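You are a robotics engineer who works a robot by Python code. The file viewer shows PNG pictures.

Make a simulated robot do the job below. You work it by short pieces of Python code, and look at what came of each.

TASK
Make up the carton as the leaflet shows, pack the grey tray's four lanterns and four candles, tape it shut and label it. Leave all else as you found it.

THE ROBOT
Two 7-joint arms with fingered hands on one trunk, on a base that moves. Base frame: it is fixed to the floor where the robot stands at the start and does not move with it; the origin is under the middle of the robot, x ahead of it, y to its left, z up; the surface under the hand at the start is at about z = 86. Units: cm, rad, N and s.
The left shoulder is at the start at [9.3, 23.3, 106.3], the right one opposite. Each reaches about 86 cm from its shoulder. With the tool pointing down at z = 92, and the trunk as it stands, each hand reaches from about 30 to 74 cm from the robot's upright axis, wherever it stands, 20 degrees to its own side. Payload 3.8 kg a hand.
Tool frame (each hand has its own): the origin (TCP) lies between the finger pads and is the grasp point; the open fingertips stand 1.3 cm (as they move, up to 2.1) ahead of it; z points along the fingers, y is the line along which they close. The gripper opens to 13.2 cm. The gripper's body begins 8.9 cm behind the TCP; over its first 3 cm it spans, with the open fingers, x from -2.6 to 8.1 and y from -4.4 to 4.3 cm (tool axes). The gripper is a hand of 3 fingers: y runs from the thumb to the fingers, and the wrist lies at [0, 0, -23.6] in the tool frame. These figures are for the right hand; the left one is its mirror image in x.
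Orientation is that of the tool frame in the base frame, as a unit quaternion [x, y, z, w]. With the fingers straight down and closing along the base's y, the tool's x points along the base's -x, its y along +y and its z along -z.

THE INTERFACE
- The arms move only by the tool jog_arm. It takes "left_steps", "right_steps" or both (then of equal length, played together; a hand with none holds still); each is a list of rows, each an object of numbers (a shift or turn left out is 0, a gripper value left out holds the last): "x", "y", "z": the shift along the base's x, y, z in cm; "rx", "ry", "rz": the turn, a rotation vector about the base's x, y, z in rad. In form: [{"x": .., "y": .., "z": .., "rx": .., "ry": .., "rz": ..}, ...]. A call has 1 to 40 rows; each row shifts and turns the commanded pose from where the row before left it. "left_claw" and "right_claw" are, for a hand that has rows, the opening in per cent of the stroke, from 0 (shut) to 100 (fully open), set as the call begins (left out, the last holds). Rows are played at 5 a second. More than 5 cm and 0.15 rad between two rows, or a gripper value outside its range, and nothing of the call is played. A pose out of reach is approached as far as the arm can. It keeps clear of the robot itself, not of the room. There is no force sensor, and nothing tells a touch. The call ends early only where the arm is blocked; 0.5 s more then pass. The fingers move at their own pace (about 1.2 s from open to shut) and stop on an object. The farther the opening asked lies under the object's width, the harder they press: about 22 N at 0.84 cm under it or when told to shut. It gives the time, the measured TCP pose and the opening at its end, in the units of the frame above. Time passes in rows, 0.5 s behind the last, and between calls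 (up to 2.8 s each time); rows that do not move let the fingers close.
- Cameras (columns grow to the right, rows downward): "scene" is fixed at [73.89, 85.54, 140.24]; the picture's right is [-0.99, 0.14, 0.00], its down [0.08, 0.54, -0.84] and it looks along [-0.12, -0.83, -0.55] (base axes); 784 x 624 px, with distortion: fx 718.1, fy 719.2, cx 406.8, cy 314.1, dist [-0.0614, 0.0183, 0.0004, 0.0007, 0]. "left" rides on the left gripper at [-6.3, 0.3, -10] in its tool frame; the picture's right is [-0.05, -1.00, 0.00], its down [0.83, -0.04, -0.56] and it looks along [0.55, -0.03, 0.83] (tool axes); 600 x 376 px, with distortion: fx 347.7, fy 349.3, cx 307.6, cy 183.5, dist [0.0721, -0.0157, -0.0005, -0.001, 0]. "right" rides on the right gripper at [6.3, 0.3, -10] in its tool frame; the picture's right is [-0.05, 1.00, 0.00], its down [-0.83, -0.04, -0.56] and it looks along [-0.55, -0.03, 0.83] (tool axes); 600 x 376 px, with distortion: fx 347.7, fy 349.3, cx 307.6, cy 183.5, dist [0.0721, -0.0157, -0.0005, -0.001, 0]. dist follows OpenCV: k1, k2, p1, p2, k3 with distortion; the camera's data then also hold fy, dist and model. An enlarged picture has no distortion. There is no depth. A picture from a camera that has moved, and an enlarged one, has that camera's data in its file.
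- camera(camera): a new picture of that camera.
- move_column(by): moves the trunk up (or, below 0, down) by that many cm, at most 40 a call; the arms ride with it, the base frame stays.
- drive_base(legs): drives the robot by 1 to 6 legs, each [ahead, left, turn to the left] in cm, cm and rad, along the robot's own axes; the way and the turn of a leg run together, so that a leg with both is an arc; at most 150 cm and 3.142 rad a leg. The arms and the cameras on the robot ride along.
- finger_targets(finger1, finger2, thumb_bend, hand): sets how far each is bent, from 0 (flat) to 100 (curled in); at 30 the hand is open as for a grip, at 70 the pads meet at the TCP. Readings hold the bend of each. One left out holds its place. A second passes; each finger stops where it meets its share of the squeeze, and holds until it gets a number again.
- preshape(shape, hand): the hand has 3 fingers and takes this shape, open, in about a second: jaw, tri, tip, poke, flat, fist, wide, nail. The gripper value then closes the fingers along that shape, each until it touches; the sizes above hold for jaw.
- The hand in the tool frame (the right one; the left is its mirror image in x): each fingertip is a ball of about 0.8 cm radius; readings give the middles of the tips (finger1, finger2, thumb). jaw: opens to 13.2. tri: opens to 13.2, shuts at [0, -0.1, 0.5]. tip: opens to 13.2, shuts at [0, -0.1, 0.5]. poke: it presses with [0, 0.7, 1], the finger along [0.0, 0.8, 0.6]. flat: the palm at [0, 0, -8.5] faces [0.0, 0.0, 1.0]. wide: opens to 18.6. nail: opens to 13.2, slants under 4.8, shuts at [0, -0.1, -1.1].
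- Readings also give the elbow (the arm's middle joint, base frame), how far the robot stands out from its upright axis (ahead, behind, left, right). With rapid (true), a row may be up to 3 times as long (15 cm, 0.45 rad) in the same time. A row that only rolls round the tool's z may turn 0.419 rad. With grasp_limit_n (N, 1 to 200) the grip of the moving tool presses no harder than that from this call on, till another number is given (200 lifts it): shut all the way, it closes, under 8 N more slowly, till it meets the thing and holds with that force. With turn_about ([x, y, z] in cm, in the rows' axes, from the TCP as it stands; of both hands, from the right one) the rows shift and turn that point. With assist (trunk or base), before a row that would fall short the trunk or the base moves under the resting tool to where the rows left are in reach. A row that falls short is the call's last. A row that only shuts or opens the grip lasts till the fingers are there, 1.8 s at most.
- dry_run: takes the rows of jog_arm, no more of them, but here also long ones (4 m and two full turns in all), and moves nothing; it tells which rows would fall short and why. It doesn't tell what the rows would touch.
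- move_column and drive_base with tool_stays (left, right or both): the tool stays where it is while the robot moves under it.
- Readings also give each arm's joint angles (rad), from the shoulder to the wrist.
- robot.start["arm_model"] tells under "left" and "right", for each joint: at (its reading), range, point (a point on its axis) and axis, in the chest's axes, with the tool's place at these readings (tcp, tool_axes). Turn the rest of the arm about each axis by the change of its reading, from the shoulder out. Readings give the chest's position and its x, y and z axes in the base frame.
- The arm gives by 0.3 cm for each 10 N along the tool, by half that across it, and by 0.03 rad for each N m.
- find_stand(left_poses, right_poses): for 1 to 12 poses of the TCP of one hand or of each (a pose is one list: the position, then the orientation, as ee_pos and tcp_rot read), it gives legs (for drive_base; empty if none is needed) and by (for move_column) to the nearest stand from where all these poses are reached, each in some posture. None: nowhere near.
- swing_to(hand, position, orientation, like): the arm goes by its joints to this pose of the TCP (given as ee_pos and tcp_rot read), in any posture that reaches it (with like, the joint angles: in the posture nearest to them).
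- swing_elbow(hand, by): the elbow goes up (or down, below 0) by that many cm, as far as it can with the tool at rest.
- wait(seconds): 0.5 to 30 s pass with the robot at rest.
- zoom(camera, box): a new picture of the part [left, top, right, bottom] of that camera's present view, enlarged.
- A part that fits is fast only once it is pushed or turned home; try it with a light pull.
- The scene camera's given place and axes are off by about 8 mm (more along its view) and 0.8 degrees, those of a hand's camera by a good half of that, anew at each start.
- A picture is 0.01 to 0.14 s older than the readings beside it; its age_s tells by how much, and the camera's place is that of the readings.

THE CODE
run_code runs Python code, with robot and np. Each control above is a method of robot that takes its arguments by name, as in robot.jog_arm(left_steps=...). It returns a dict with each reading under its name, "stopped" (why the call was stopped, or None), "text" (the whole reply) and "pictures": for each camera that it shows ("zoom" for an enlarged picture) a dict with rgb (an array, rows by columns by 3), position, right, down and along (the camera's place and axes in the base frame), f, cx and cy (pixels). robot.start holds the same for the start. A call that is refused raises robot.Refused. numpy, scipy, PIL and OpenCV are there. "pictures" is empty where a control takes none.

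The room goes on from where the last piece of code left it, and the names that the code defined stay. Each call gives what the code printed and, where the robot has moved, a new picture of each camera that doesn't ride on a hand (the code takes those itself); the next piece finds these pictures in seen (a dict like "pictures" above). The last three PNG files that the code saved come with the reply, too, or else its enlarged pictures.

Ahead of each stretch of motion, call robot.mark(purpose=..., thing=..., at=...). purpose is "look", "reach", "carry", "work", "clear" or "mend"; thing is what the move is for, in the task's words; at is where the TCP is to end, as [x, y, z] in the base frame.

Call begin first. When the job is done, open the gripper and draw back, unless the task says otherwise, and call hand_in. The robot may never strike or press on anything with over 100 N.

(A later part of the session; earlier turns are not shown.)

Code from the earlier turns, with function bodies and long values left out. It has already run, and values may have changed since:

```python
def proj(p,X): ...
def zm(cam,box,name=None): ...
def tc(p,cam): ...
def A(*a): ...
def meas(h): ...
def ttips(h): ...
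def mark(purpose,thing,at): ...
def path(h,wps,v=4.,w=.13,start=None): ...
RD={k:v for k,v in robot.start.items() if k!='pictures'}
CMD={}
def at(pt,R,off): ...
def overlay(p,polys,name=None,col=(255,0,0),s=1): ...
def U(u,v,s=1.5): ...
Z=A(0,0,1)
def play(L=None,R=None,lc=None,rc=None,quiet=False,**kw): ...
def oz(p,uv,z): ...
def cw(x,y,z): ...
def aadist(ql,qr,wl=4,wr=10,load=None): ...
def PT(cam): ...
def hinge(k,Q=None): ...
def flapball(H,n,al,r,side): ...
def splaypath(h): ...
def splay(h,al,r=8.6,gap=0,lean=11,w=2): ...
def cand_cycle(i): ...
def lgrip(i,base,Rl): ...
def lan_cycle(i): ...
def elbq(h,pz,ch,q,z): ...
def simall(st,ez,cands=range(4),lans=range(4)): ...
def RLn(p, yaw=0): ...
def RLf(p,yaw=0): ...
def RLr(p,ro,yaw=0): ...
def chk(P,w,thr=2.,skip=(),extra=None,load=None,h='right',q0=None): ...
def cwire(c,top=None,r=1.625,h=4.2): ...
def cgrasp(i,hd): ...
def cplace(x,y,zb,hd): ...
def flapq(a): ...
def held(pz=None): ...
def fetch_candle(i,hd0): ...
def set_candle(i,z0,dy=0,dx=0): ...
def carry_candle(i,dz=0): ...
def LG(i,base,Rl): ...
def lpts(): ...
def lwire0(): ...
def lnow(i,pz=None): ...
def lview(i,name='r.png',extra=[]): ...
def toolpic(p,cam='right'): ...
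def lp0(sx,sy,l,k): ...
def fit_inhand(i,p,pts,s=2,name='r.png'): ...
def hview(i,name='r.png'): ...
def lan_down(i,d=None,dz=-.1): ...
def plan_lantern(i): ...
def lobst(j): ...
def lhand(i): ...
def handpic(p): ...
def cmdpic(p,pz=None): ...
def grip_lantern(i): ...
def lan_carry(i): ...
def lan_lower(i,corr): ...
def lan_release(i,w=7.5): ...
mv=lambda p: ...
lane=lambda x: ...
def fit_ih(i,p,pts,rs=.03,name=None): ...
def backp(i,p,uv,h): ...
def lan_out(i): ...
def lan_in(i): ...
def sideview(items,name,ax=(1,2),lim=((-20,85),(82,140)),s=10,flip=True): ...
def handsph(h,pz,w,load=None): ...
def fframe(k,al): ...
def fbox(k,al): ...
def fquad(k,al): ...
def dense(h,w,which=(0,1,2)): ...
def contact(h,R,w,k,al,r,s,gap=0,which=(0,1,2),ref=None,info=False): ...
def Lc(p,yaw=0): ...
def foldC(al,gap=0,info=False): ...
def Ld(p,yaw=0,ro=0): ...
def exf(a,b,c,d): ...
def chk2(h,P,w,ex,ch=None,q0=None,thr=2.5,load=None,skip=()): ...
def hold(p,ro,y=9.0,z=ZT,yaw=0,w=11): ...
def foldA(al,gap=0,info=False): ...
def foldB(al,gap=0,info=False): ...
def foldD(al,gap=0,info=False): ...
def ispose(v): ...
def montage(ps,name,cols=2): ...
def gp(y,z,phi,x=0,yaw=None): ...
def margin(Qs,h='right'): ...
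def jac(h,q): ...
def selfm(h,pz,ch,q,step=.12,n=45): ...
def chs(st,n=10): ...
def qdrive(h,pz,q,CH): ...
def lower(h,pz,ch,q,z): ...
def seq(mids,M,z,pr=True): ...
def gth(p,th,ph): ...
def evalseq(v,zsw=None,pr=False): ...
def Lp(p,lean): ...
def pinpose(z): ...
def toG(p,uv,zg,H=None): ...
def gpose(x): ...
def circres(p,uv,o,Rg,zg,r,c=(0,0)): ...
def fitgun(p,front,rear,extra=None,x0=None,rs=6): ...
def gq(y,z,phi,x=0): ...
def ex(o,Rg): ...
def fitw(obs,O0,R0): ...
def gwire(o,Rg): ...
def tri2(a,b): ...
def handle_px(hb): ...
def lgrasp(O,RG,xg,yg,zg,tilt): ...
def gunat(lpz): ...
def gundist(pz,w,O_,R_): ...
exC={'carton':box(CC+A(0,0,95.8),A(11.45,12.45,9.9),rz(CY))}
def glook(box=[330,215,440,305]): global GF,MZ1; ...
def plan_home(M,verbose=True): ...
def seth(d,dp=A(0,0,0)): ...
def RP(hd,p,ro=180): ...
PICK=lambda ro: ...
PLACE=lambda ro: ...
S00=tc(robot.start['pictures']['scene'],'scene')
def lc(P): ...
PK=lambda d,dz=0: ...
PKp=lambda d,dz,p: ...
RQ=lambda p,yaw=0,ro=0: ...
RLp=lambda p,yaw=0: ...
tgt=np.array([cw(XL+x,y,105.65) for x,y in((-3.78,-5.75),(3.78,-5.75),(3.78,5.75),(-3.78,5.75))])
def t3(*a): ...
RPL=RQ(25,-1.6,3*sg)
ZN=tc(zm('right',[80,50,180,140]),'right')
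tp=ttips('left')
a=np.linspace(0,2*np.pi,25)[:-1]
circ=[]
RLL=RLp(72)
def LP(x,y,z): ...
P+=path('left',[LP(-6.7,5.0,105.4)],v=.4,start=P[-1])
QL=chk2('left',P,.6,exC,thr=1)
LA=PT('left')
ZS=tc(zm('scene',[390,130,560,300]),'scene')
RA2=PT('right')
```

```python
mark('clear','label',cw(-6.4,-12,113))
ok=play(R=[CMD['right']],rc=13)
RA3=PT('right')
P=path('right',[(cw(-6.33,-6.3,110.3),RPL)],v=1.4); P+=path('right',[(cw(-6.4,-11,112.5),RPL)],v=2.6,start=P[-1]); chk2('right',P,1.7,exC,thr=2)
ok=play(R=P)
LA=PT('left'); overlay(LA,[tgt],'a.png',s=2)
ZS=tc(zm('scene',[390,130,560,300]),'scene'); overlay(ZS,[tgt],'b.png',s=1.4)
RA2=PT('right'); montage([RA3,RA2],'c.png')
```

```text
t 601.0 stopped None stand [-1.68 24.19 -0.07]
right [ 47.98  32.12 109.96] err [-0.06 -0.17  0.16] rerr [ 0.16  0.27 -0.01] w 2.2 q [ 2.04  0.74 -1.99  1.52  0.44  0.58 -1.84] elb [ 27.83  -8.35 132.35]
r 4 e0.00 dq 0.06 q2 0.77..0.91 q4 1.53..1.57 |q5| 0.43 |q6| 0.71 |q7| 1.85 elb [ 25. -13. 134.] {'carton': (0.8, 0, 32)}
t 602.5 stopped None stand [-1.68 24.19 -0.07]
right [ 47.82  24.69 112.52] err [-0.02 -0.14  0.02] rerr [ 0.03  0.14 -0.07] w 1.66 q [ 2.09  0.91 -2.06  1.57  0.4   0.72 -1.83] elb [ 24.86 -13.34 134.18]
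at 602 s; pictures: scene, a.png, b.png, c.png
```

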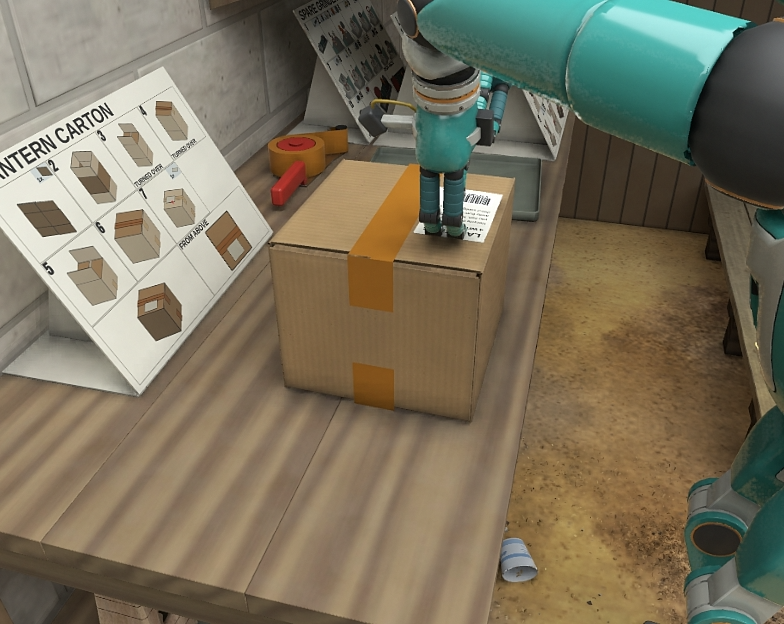

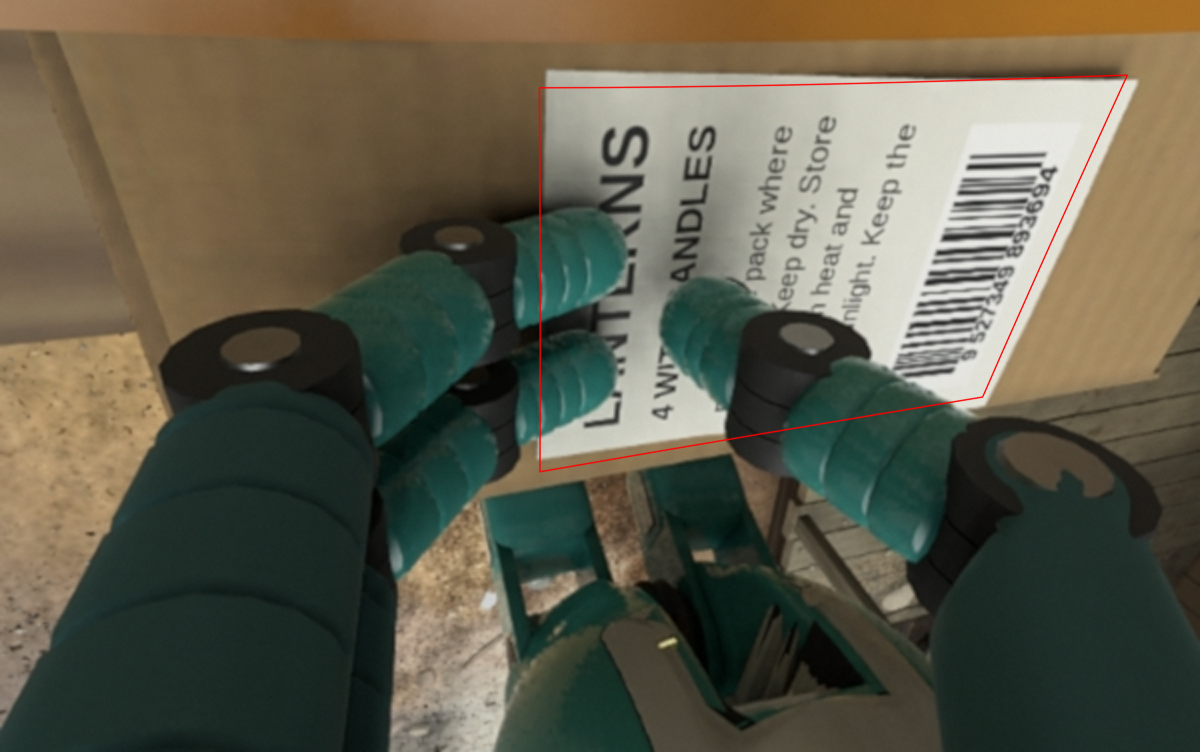

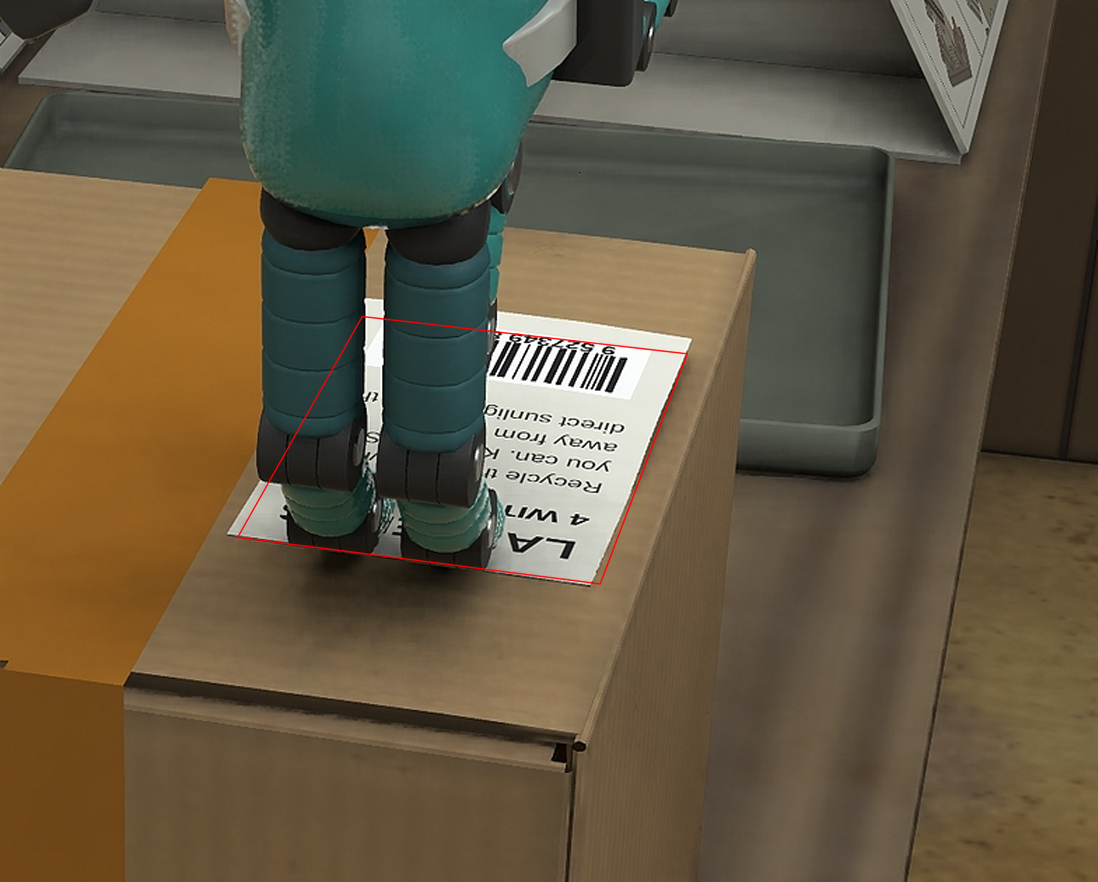

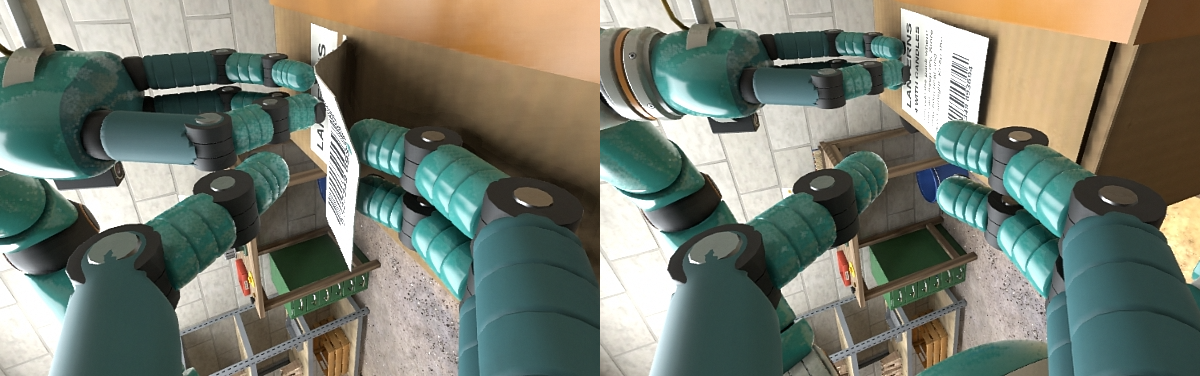

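```python
PRb=path('right',[(cw(-7,-21,114),RQ(22,-3,0))],v=3.4); chk2('right',PRb,1.7,exC,thr=4)
PLs=path('left',[LP(-6.7,4.4,105.48),LP(-6.7,1.5,105.48)],v=.9)
mark('work','label: stroke it down',LP(-6.7,-4.9,105.48)[0])
ok=play(L=PLs,R=PRb)
print(lc(ttips('left')).round(2))
LA=PT('left'); overlay(LA,[tgt],'a.png',s=2)
ZS=tc(zm('scene',[390,130,560,300]),'scene'); overlay(ZS,[tgt],'b.png',s=1.4)
RA2=PT('right'); overlay(RA2,[],'c.png',s=1.5)
```

```text
r 3 e0.00 dq 0.08 q2 0.99..1.14 q4 1.59..1.61 |q5| 0.38 |q6| 0.87 |q7| 1.83 elb [ 21. -19. 134.] {}
t 604.0 stopped None stand [-1.68 24.19 -0.07]
left [ 47.84  36.59 107.21] err [0.1  0.13 0.12] rerr [-0.18 -0.19  0.  ] w 0.57 q [ 1.79  1.18 -1.43  1.65 -1.09  1.32 -0.7 ] elb [ 27.67  65.94 129.15]
right [ 46.87  14.7  114.16] err [-0.19 -0.15  0.16] rerr [-0.08 -0.1  -0.01] w 1.66 q [ 2.11  1.13 -2.15  1.61  0.38  0.87 -1.84] elb [ 20.57 -18.94 134.63]
[[ -5.35   1.56 106.39]
 [ -7.82   1.61 106.35]
 [ -6.5   -0.45 107.28]]
at 604 s; pictures: scene, a.png, b.png, c.png
```

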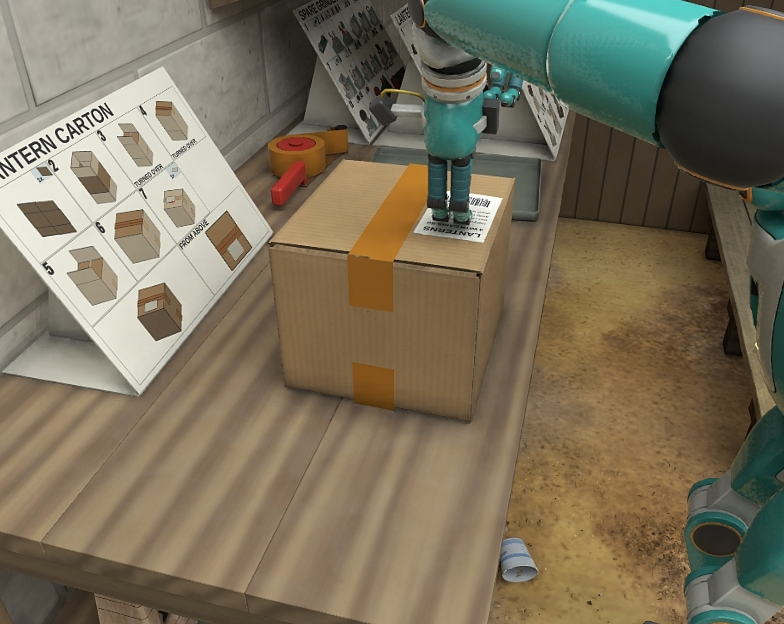

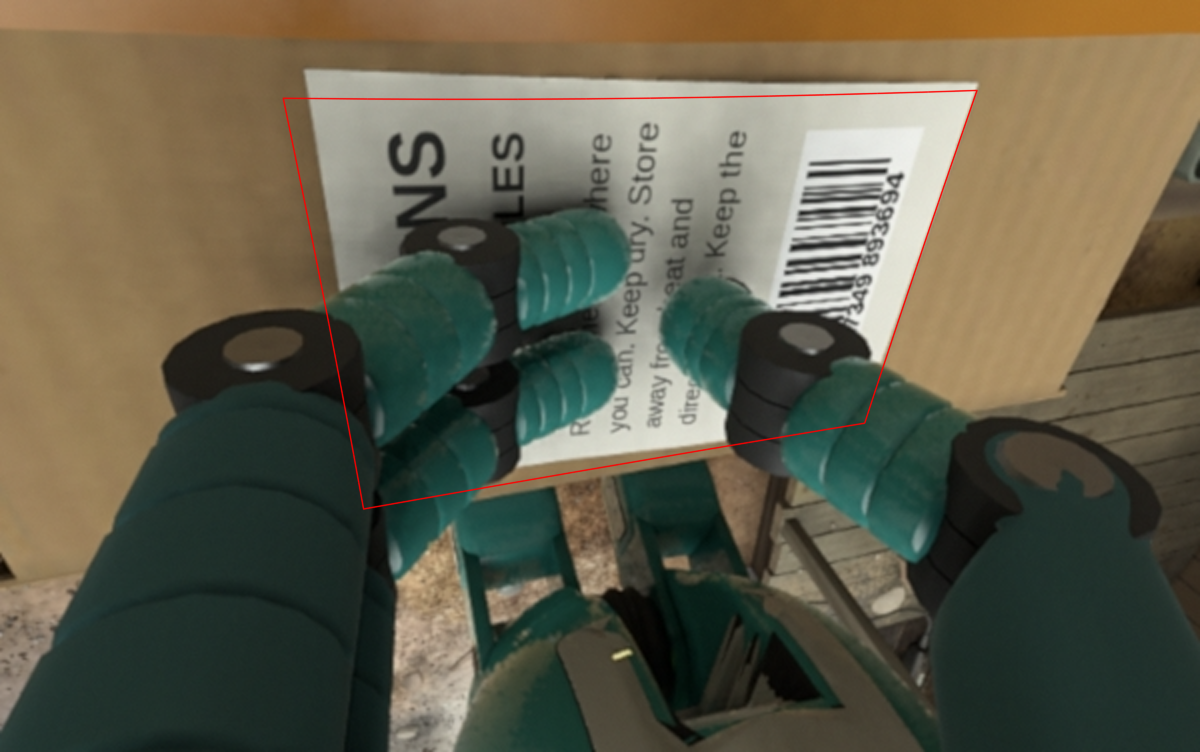

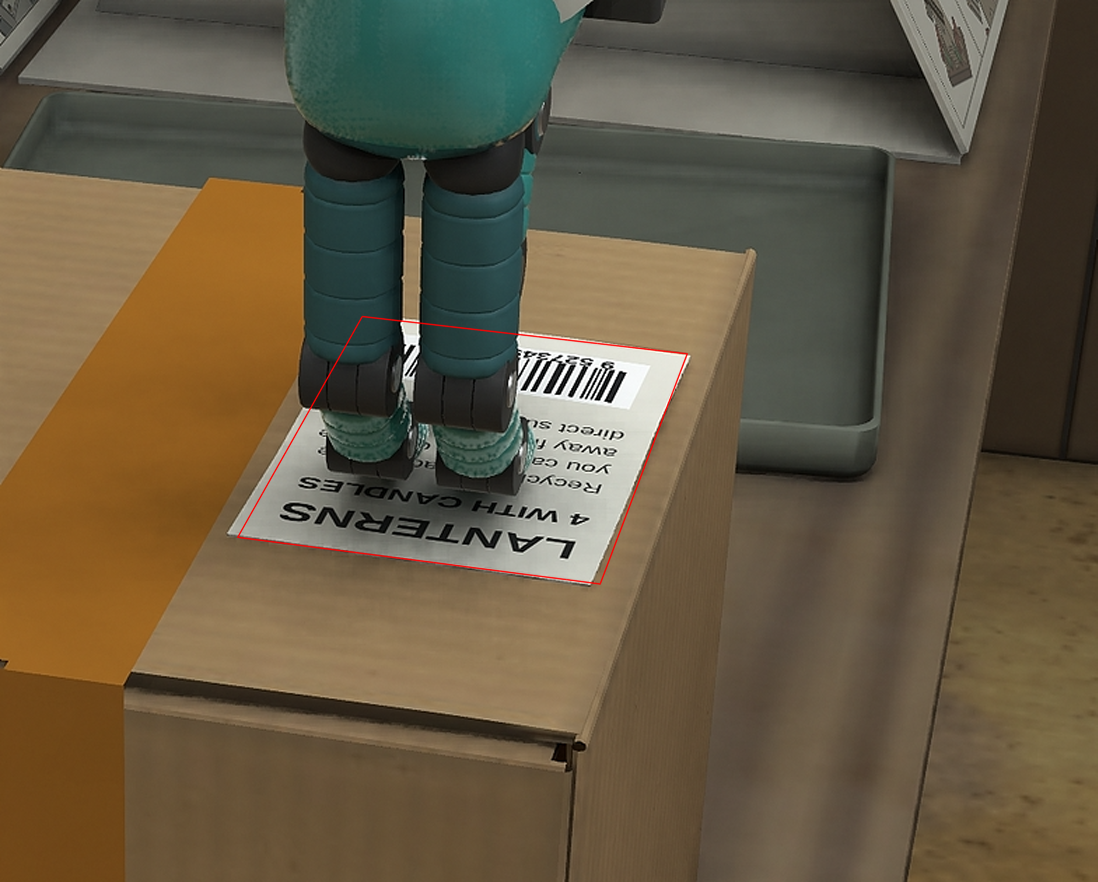

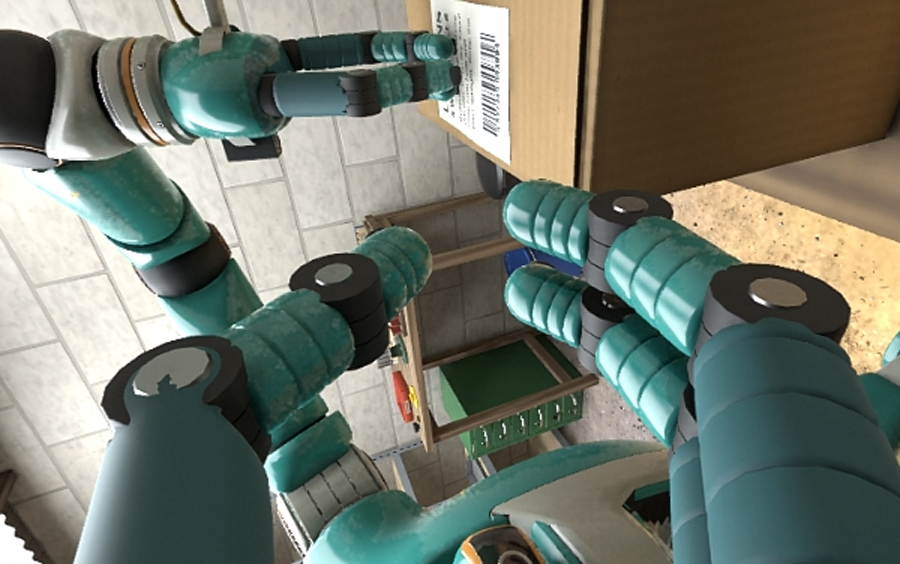

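```python
PLs=path('left',[LP(-6.7,-4.9,105.45)],v=1.1)
ok=play(L=PLs)
print(lc(ttips('left')).round(2))
ZS=tc(zm('scene',[405,165,515,255]),'scene'); overlay(ZS,[],'b.png',s=1.5)
ZRr=tc(zm('right',[265,0,405,125]),'right'); overlay(ZRr,[],'c.png',s=2)
LA=PT('left'); overlay(LA,[],'a.png',s=2)
```

```text
t 605.5 stopped None stand [-1.68 24.19 -0.07]
left [ 47.65  30.41 107.2 ] err [0.02 0.34 0.14] rerr [-0.18 -0.07  0.01] w 0.57 q [ 1.84  1.03 -1.45  1.61 -1.1   1.28 -0.59] elb [ 30.35  61.81 129.55]
[[ -5.47  -4.51 106.39]
 [ -7.83  -4.65 106.44]
 [ -6.59  -6.64 107.27]]
at 605 s; pictures: scene, b.png, c.png, a.png
```

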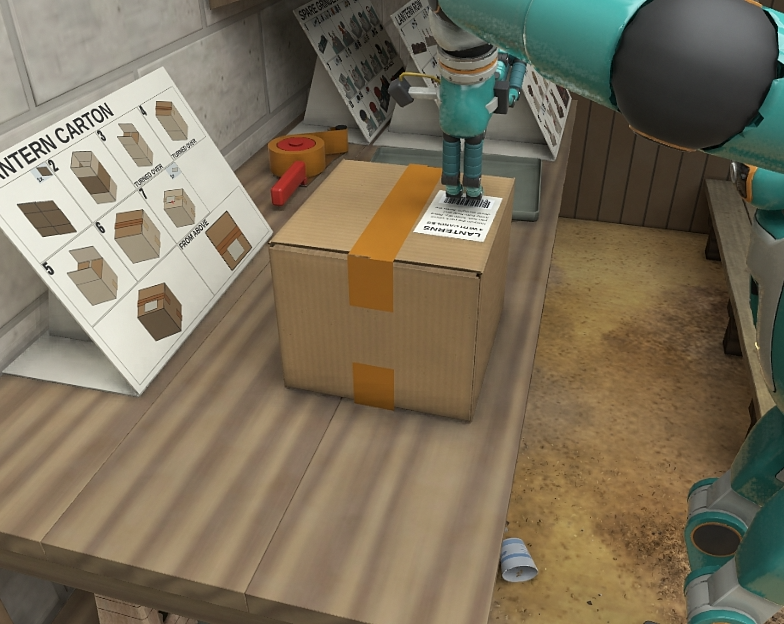

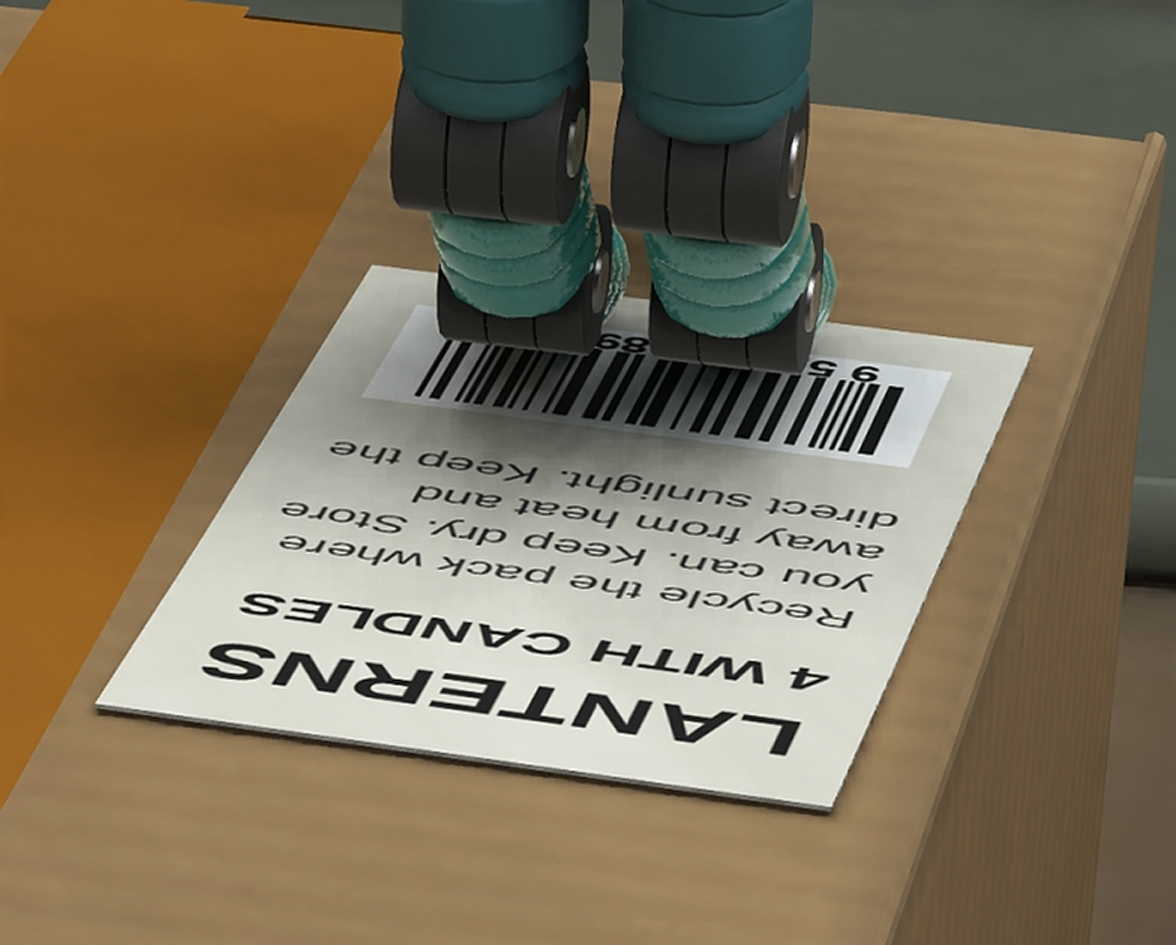

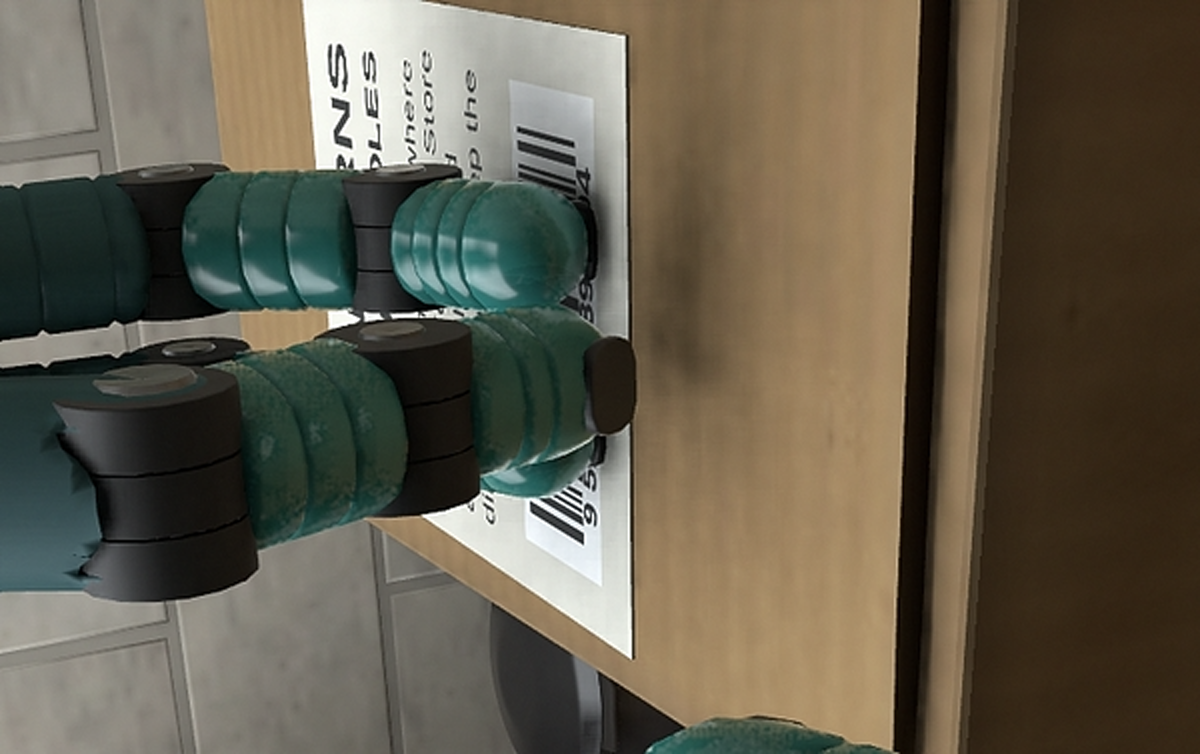

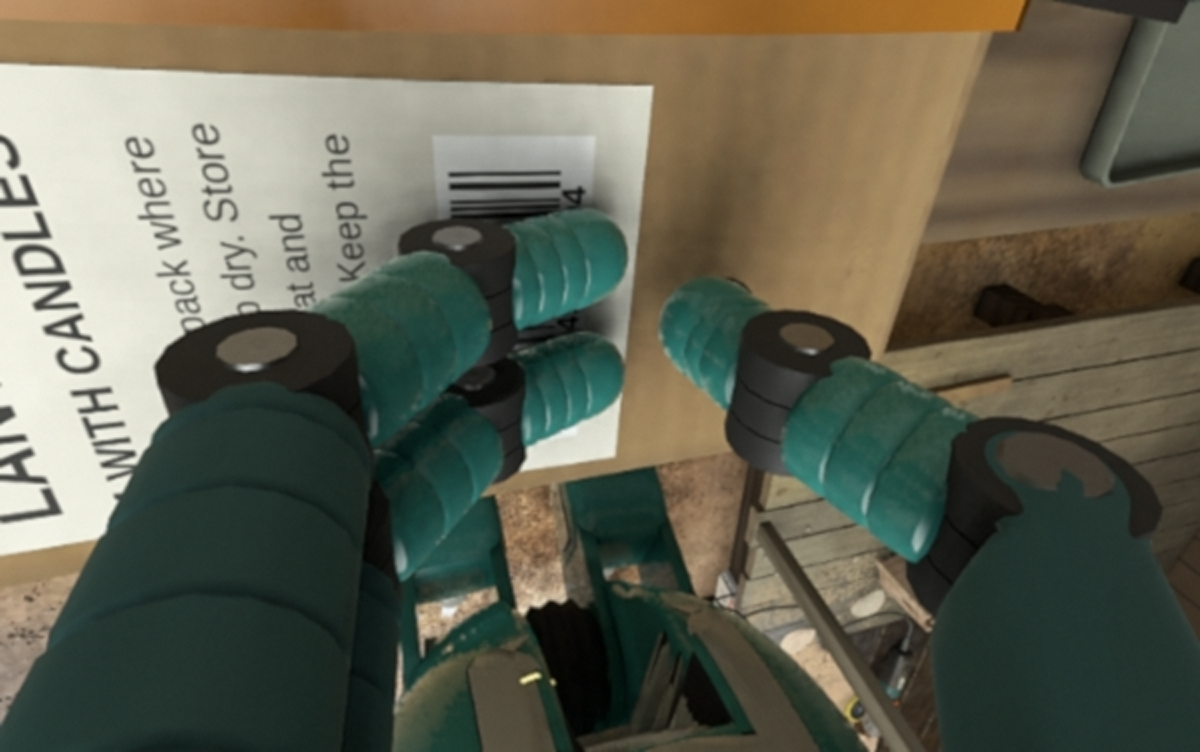

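```python
W=[LP(-8.85,-5.1,105.42),LP(-8.65,4.9,105.38),LP(-4.75,4.9,105.42),LP(-5.0,-5.2,105.47)]
PLs=[];st_=CMD['left']
for w_ in W:
    seg=path('left',[w_],v=1.25,start=st_); PLs+=seg; st_=w_
print(len(PLs)); chk2('left',PLs,.6,exC,thr=1)
mark('work','label: stroke its edges down',W[-1][0])
ok=play(L=PLs)
print(lc(ttips('left')).round(2))
ZS=tc(zm('scene',[405,165,515,255]),'scene'); overlay(ZS,[],'b.png',s=1.5)
ZRr=tc(zm('right',[265,0,405,125]),'right'); overlay(ZRr,[],'c.png',s=2)
LA=PT('left'); overlay(LA,[],'a.png',s=2)
```

```text
24
l 24 e0.00 dq 0.05 q2 0.98..1.28 q4 1.52..1.74 |q5| 1.11 |q6| 1.35 |q7| 0.81 elb [ 31.  60. 129.] {'carton': (-0.3, 10, 28)}
t 610.7 stopped None stand [-1.69 24.18 -0.07]
left [ 49.44  30.2  107.25] err [0.11 0.47 0.17] rerr [-0.18 -0.07  0.01] w 0.52 q [ 1.84  0.99 -1.45  1.52 -1.1   1.3  -0.64] elb [ 30.71  60.57 129.18]
[[ -3.68  -4.68 106.44]
 [ -6.05  -4.81 106.39]
 [ -4.8   -6.81 107.32]]
at 611 s; pictures: scene, b.png, c.png, a.png
```

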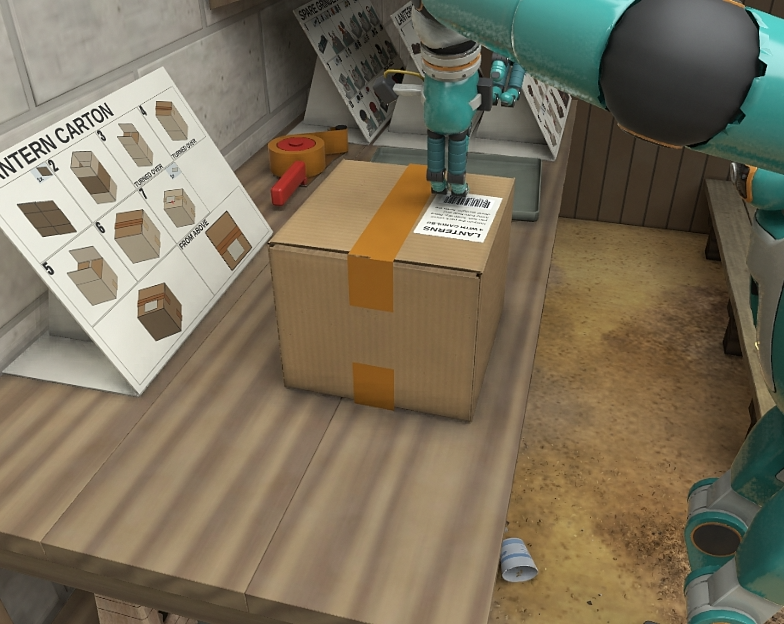

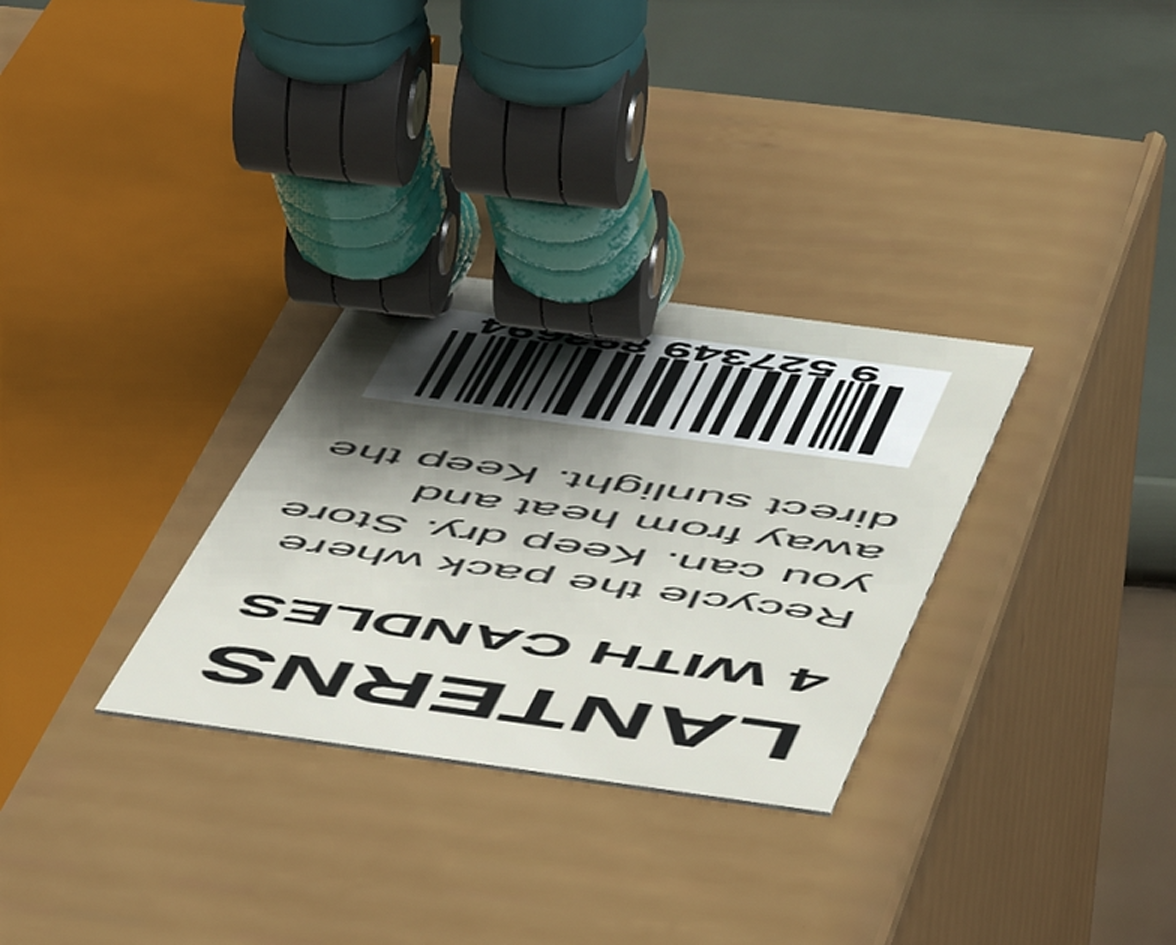

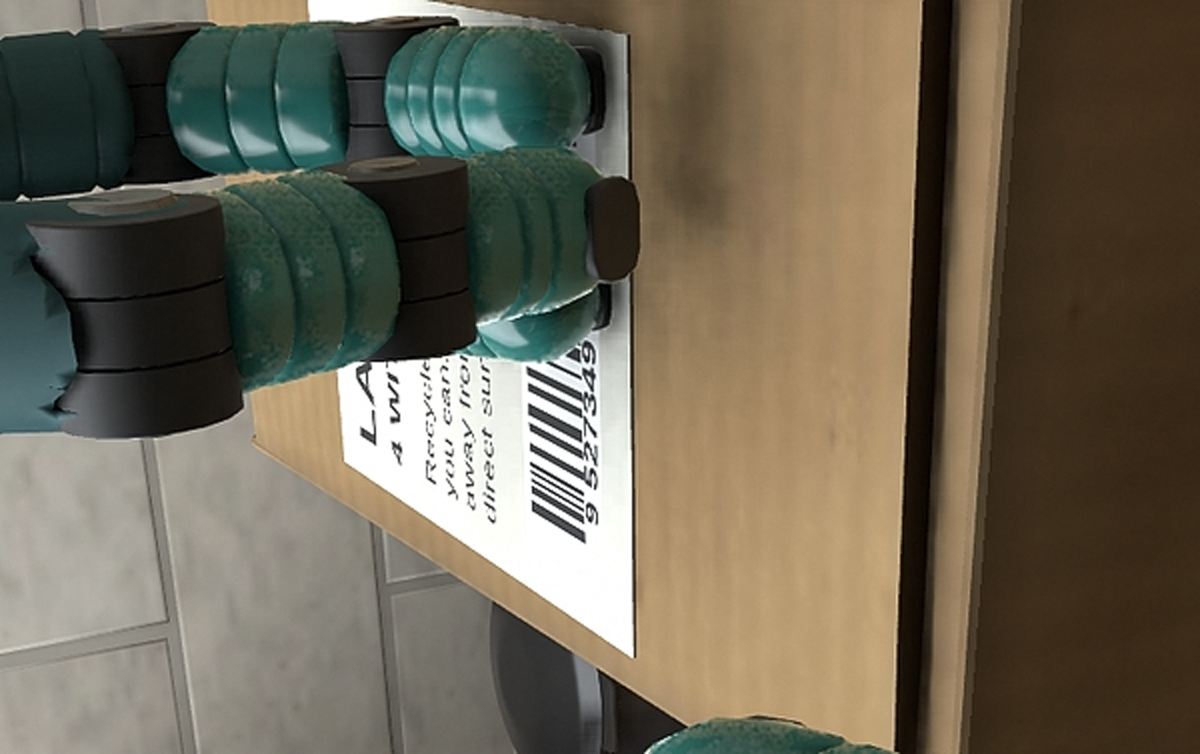

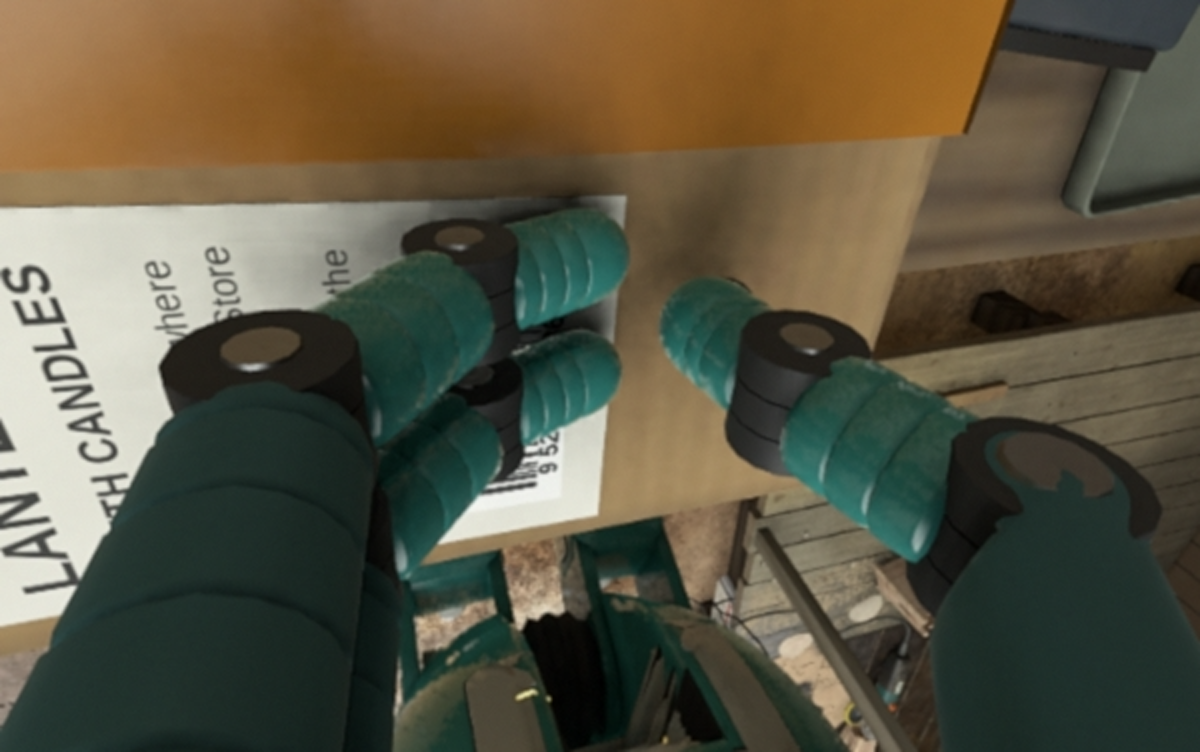

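```python
RN=PT('right'); SN=PT('scene'); LN=PT('left')
cs=[cw(-2.8,5.85,105.6),cw(-10.45,5.9,105.6),cw(-10.7,-5.6,105.6),cw(-3.05,-5.65,105.6)]
def crop(cam,p,pt,hw,hh,k=1):
    u_=proj(p,pt)[0]; H,W_=p['rgb'].shape[:2]; u_=np.clip(u_,[hw,hh],[W_-hw,H-hh]); z=zm(cam,[u_[0]-hw,u_[1]-hh,u_[0]+hw,u_[1]+hh]); return z
ims=[crop('scene',SN,c_,22,17) for c_ in cs]
import PIL.Image
im=PIL.Image.new('RGB',(1200,940))
for i,z in enumerate(ims): im.paste(PIL.Image.fromarray(z['rgb']).resize((600,470)),((i%2)*600,(i//2)*470))
im.save('a.png')
ims=[crop('right',RN,c_,32,20) for c_ in (cs[3],cs[2],(cs[2]+cs[3])/2,cs[1])]
im=PIL.Image.new('RGB',(1200,752))
for i,z in enumerate(ims): im.paste(PIL.Image.fromarray(z['rgb']).resize((600,376)),((i%2)*600,(i//2)*376))
im.save('b.png')
```

```text
at 611 s; pictures: a.png, b.png
```

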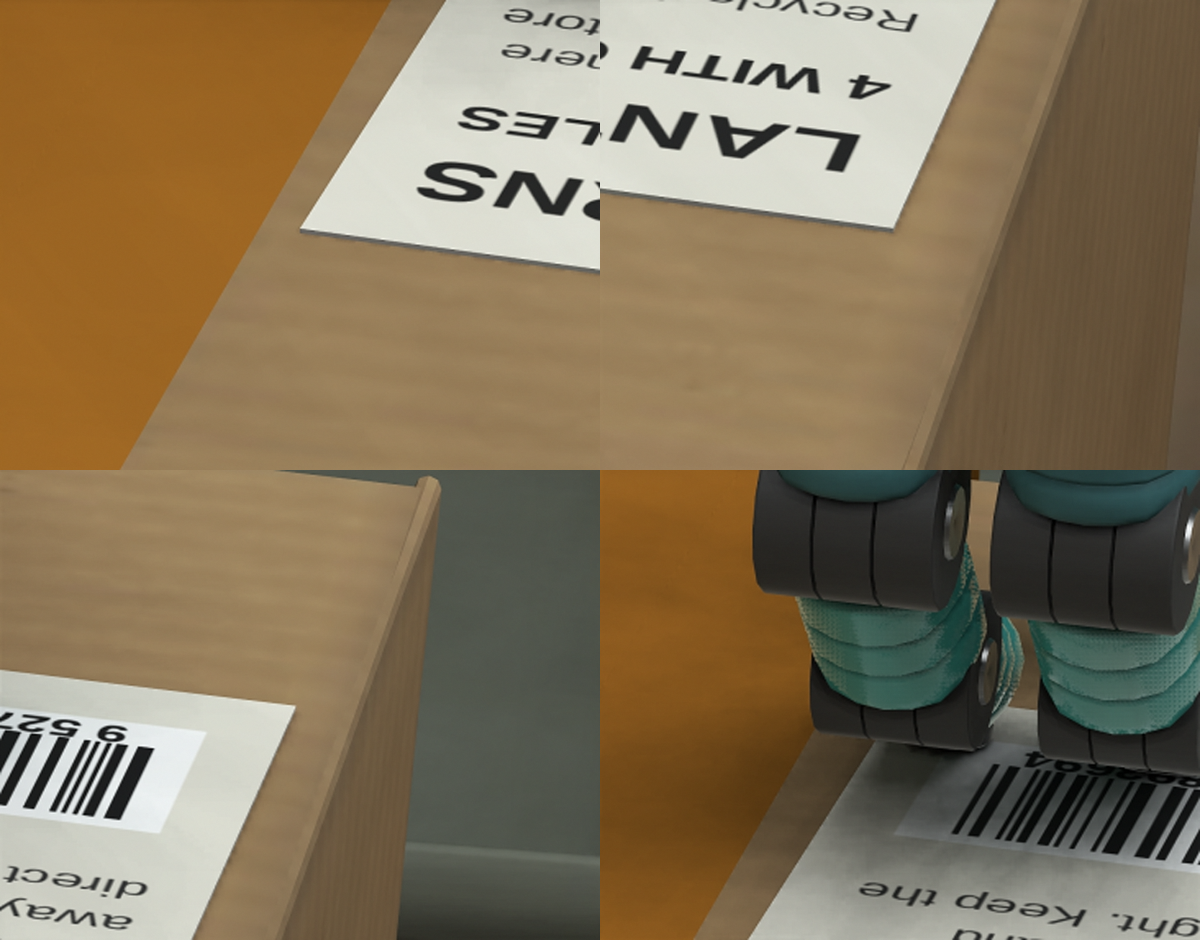

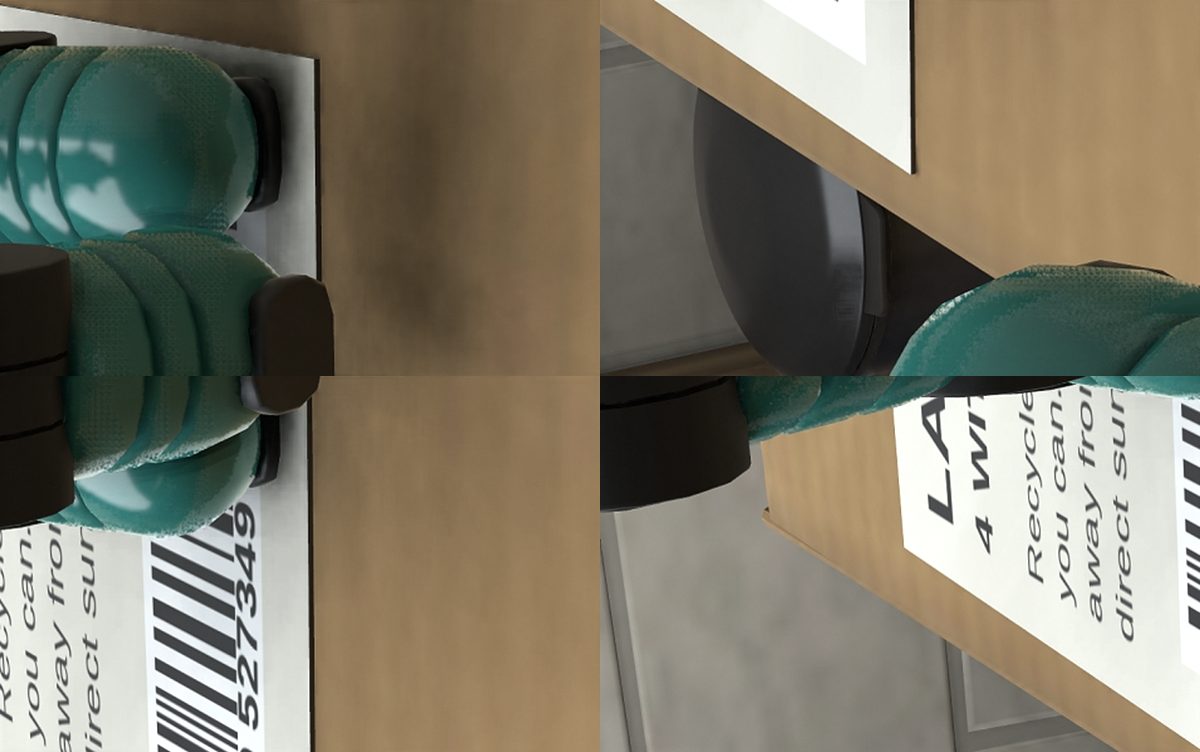

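```python
PL=path('left',[LP(-5.3,-4.6,109)],v=1.8); PL2=path('left',[(A(45,38,118),RLp(72,8)),(A(35,52,119),RLp(72,25))],v=4,start=PL[-1])
PR=path('right',[(A(38,4,114),RP(66,22,180))],v=2.4)
QL=chk2('left',PL+PL2,11,exC,thr=3); QR=chk2('right',PR,13,exC,thr=4); print(margin(QL,'left').round(2),margin(QR).round(2))
mark('clear','labelled carton',PL2[-1][0])
ok=play(L=PL,quiet=True)
if ok: ok=play(L=PL2,R=PR,lc=70,rc=100)
SF=PT('scene')
ZS=tc(zm('scene',[260,145,530,430]),'scene'); overlay(ZS,[],'a.png',s=1.5)
LA=PT('left'); RA2=PT('right'); montage([LA,RA2],'b.png')
montage([S00,SF],'c.png')
```

```text
l 10 e0.00 dq 0.11 q2 0.99..1.81 q4 1.50..2.02 |q5| 1.08 |q6| 1.56 |q7| 0.63 elb [ 10.  77. 132.] {'carton': (-0.1, 0, 28)}
r 6 e0.00 dq 0.12 q2 1.23..1.74 q4 1.72..2.15 |q5| 0.37 |q6| 0.80 |q7| 1.85 elb [  4. -29. 132.] {}
[0.95 0.76 1.13 0.49 1.78 0.45 2.37] [0.61 0.83 0.19 0.37 2.49 1.21 1.15]
t 613.7 stopped None stand [-1.68 24.19 -0.07]
left [ 35.17  52.15 118.7 ] err [ 0.17  0.15 -0.3 ] rerr [ 0.08 -0.04 -0.13] w 13.0 q [ 1.98  1.81 -1.36  2.02 -0.95  1.54 -0.37] elb [  9.97  76.93 132.03]
right [ 37.89   3.86 114.26] err [-0.11 -0.14  0.26] rerr [ 0.03 -0.04  0.08] w 13.14 q [ 2.11  1.77 -2.1   2.15 -0.04  0.54 -1.51] elb [  3.71 -29.35 130.92]
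at 614 s; pictures: scene, a.png, b.png, c.png
```

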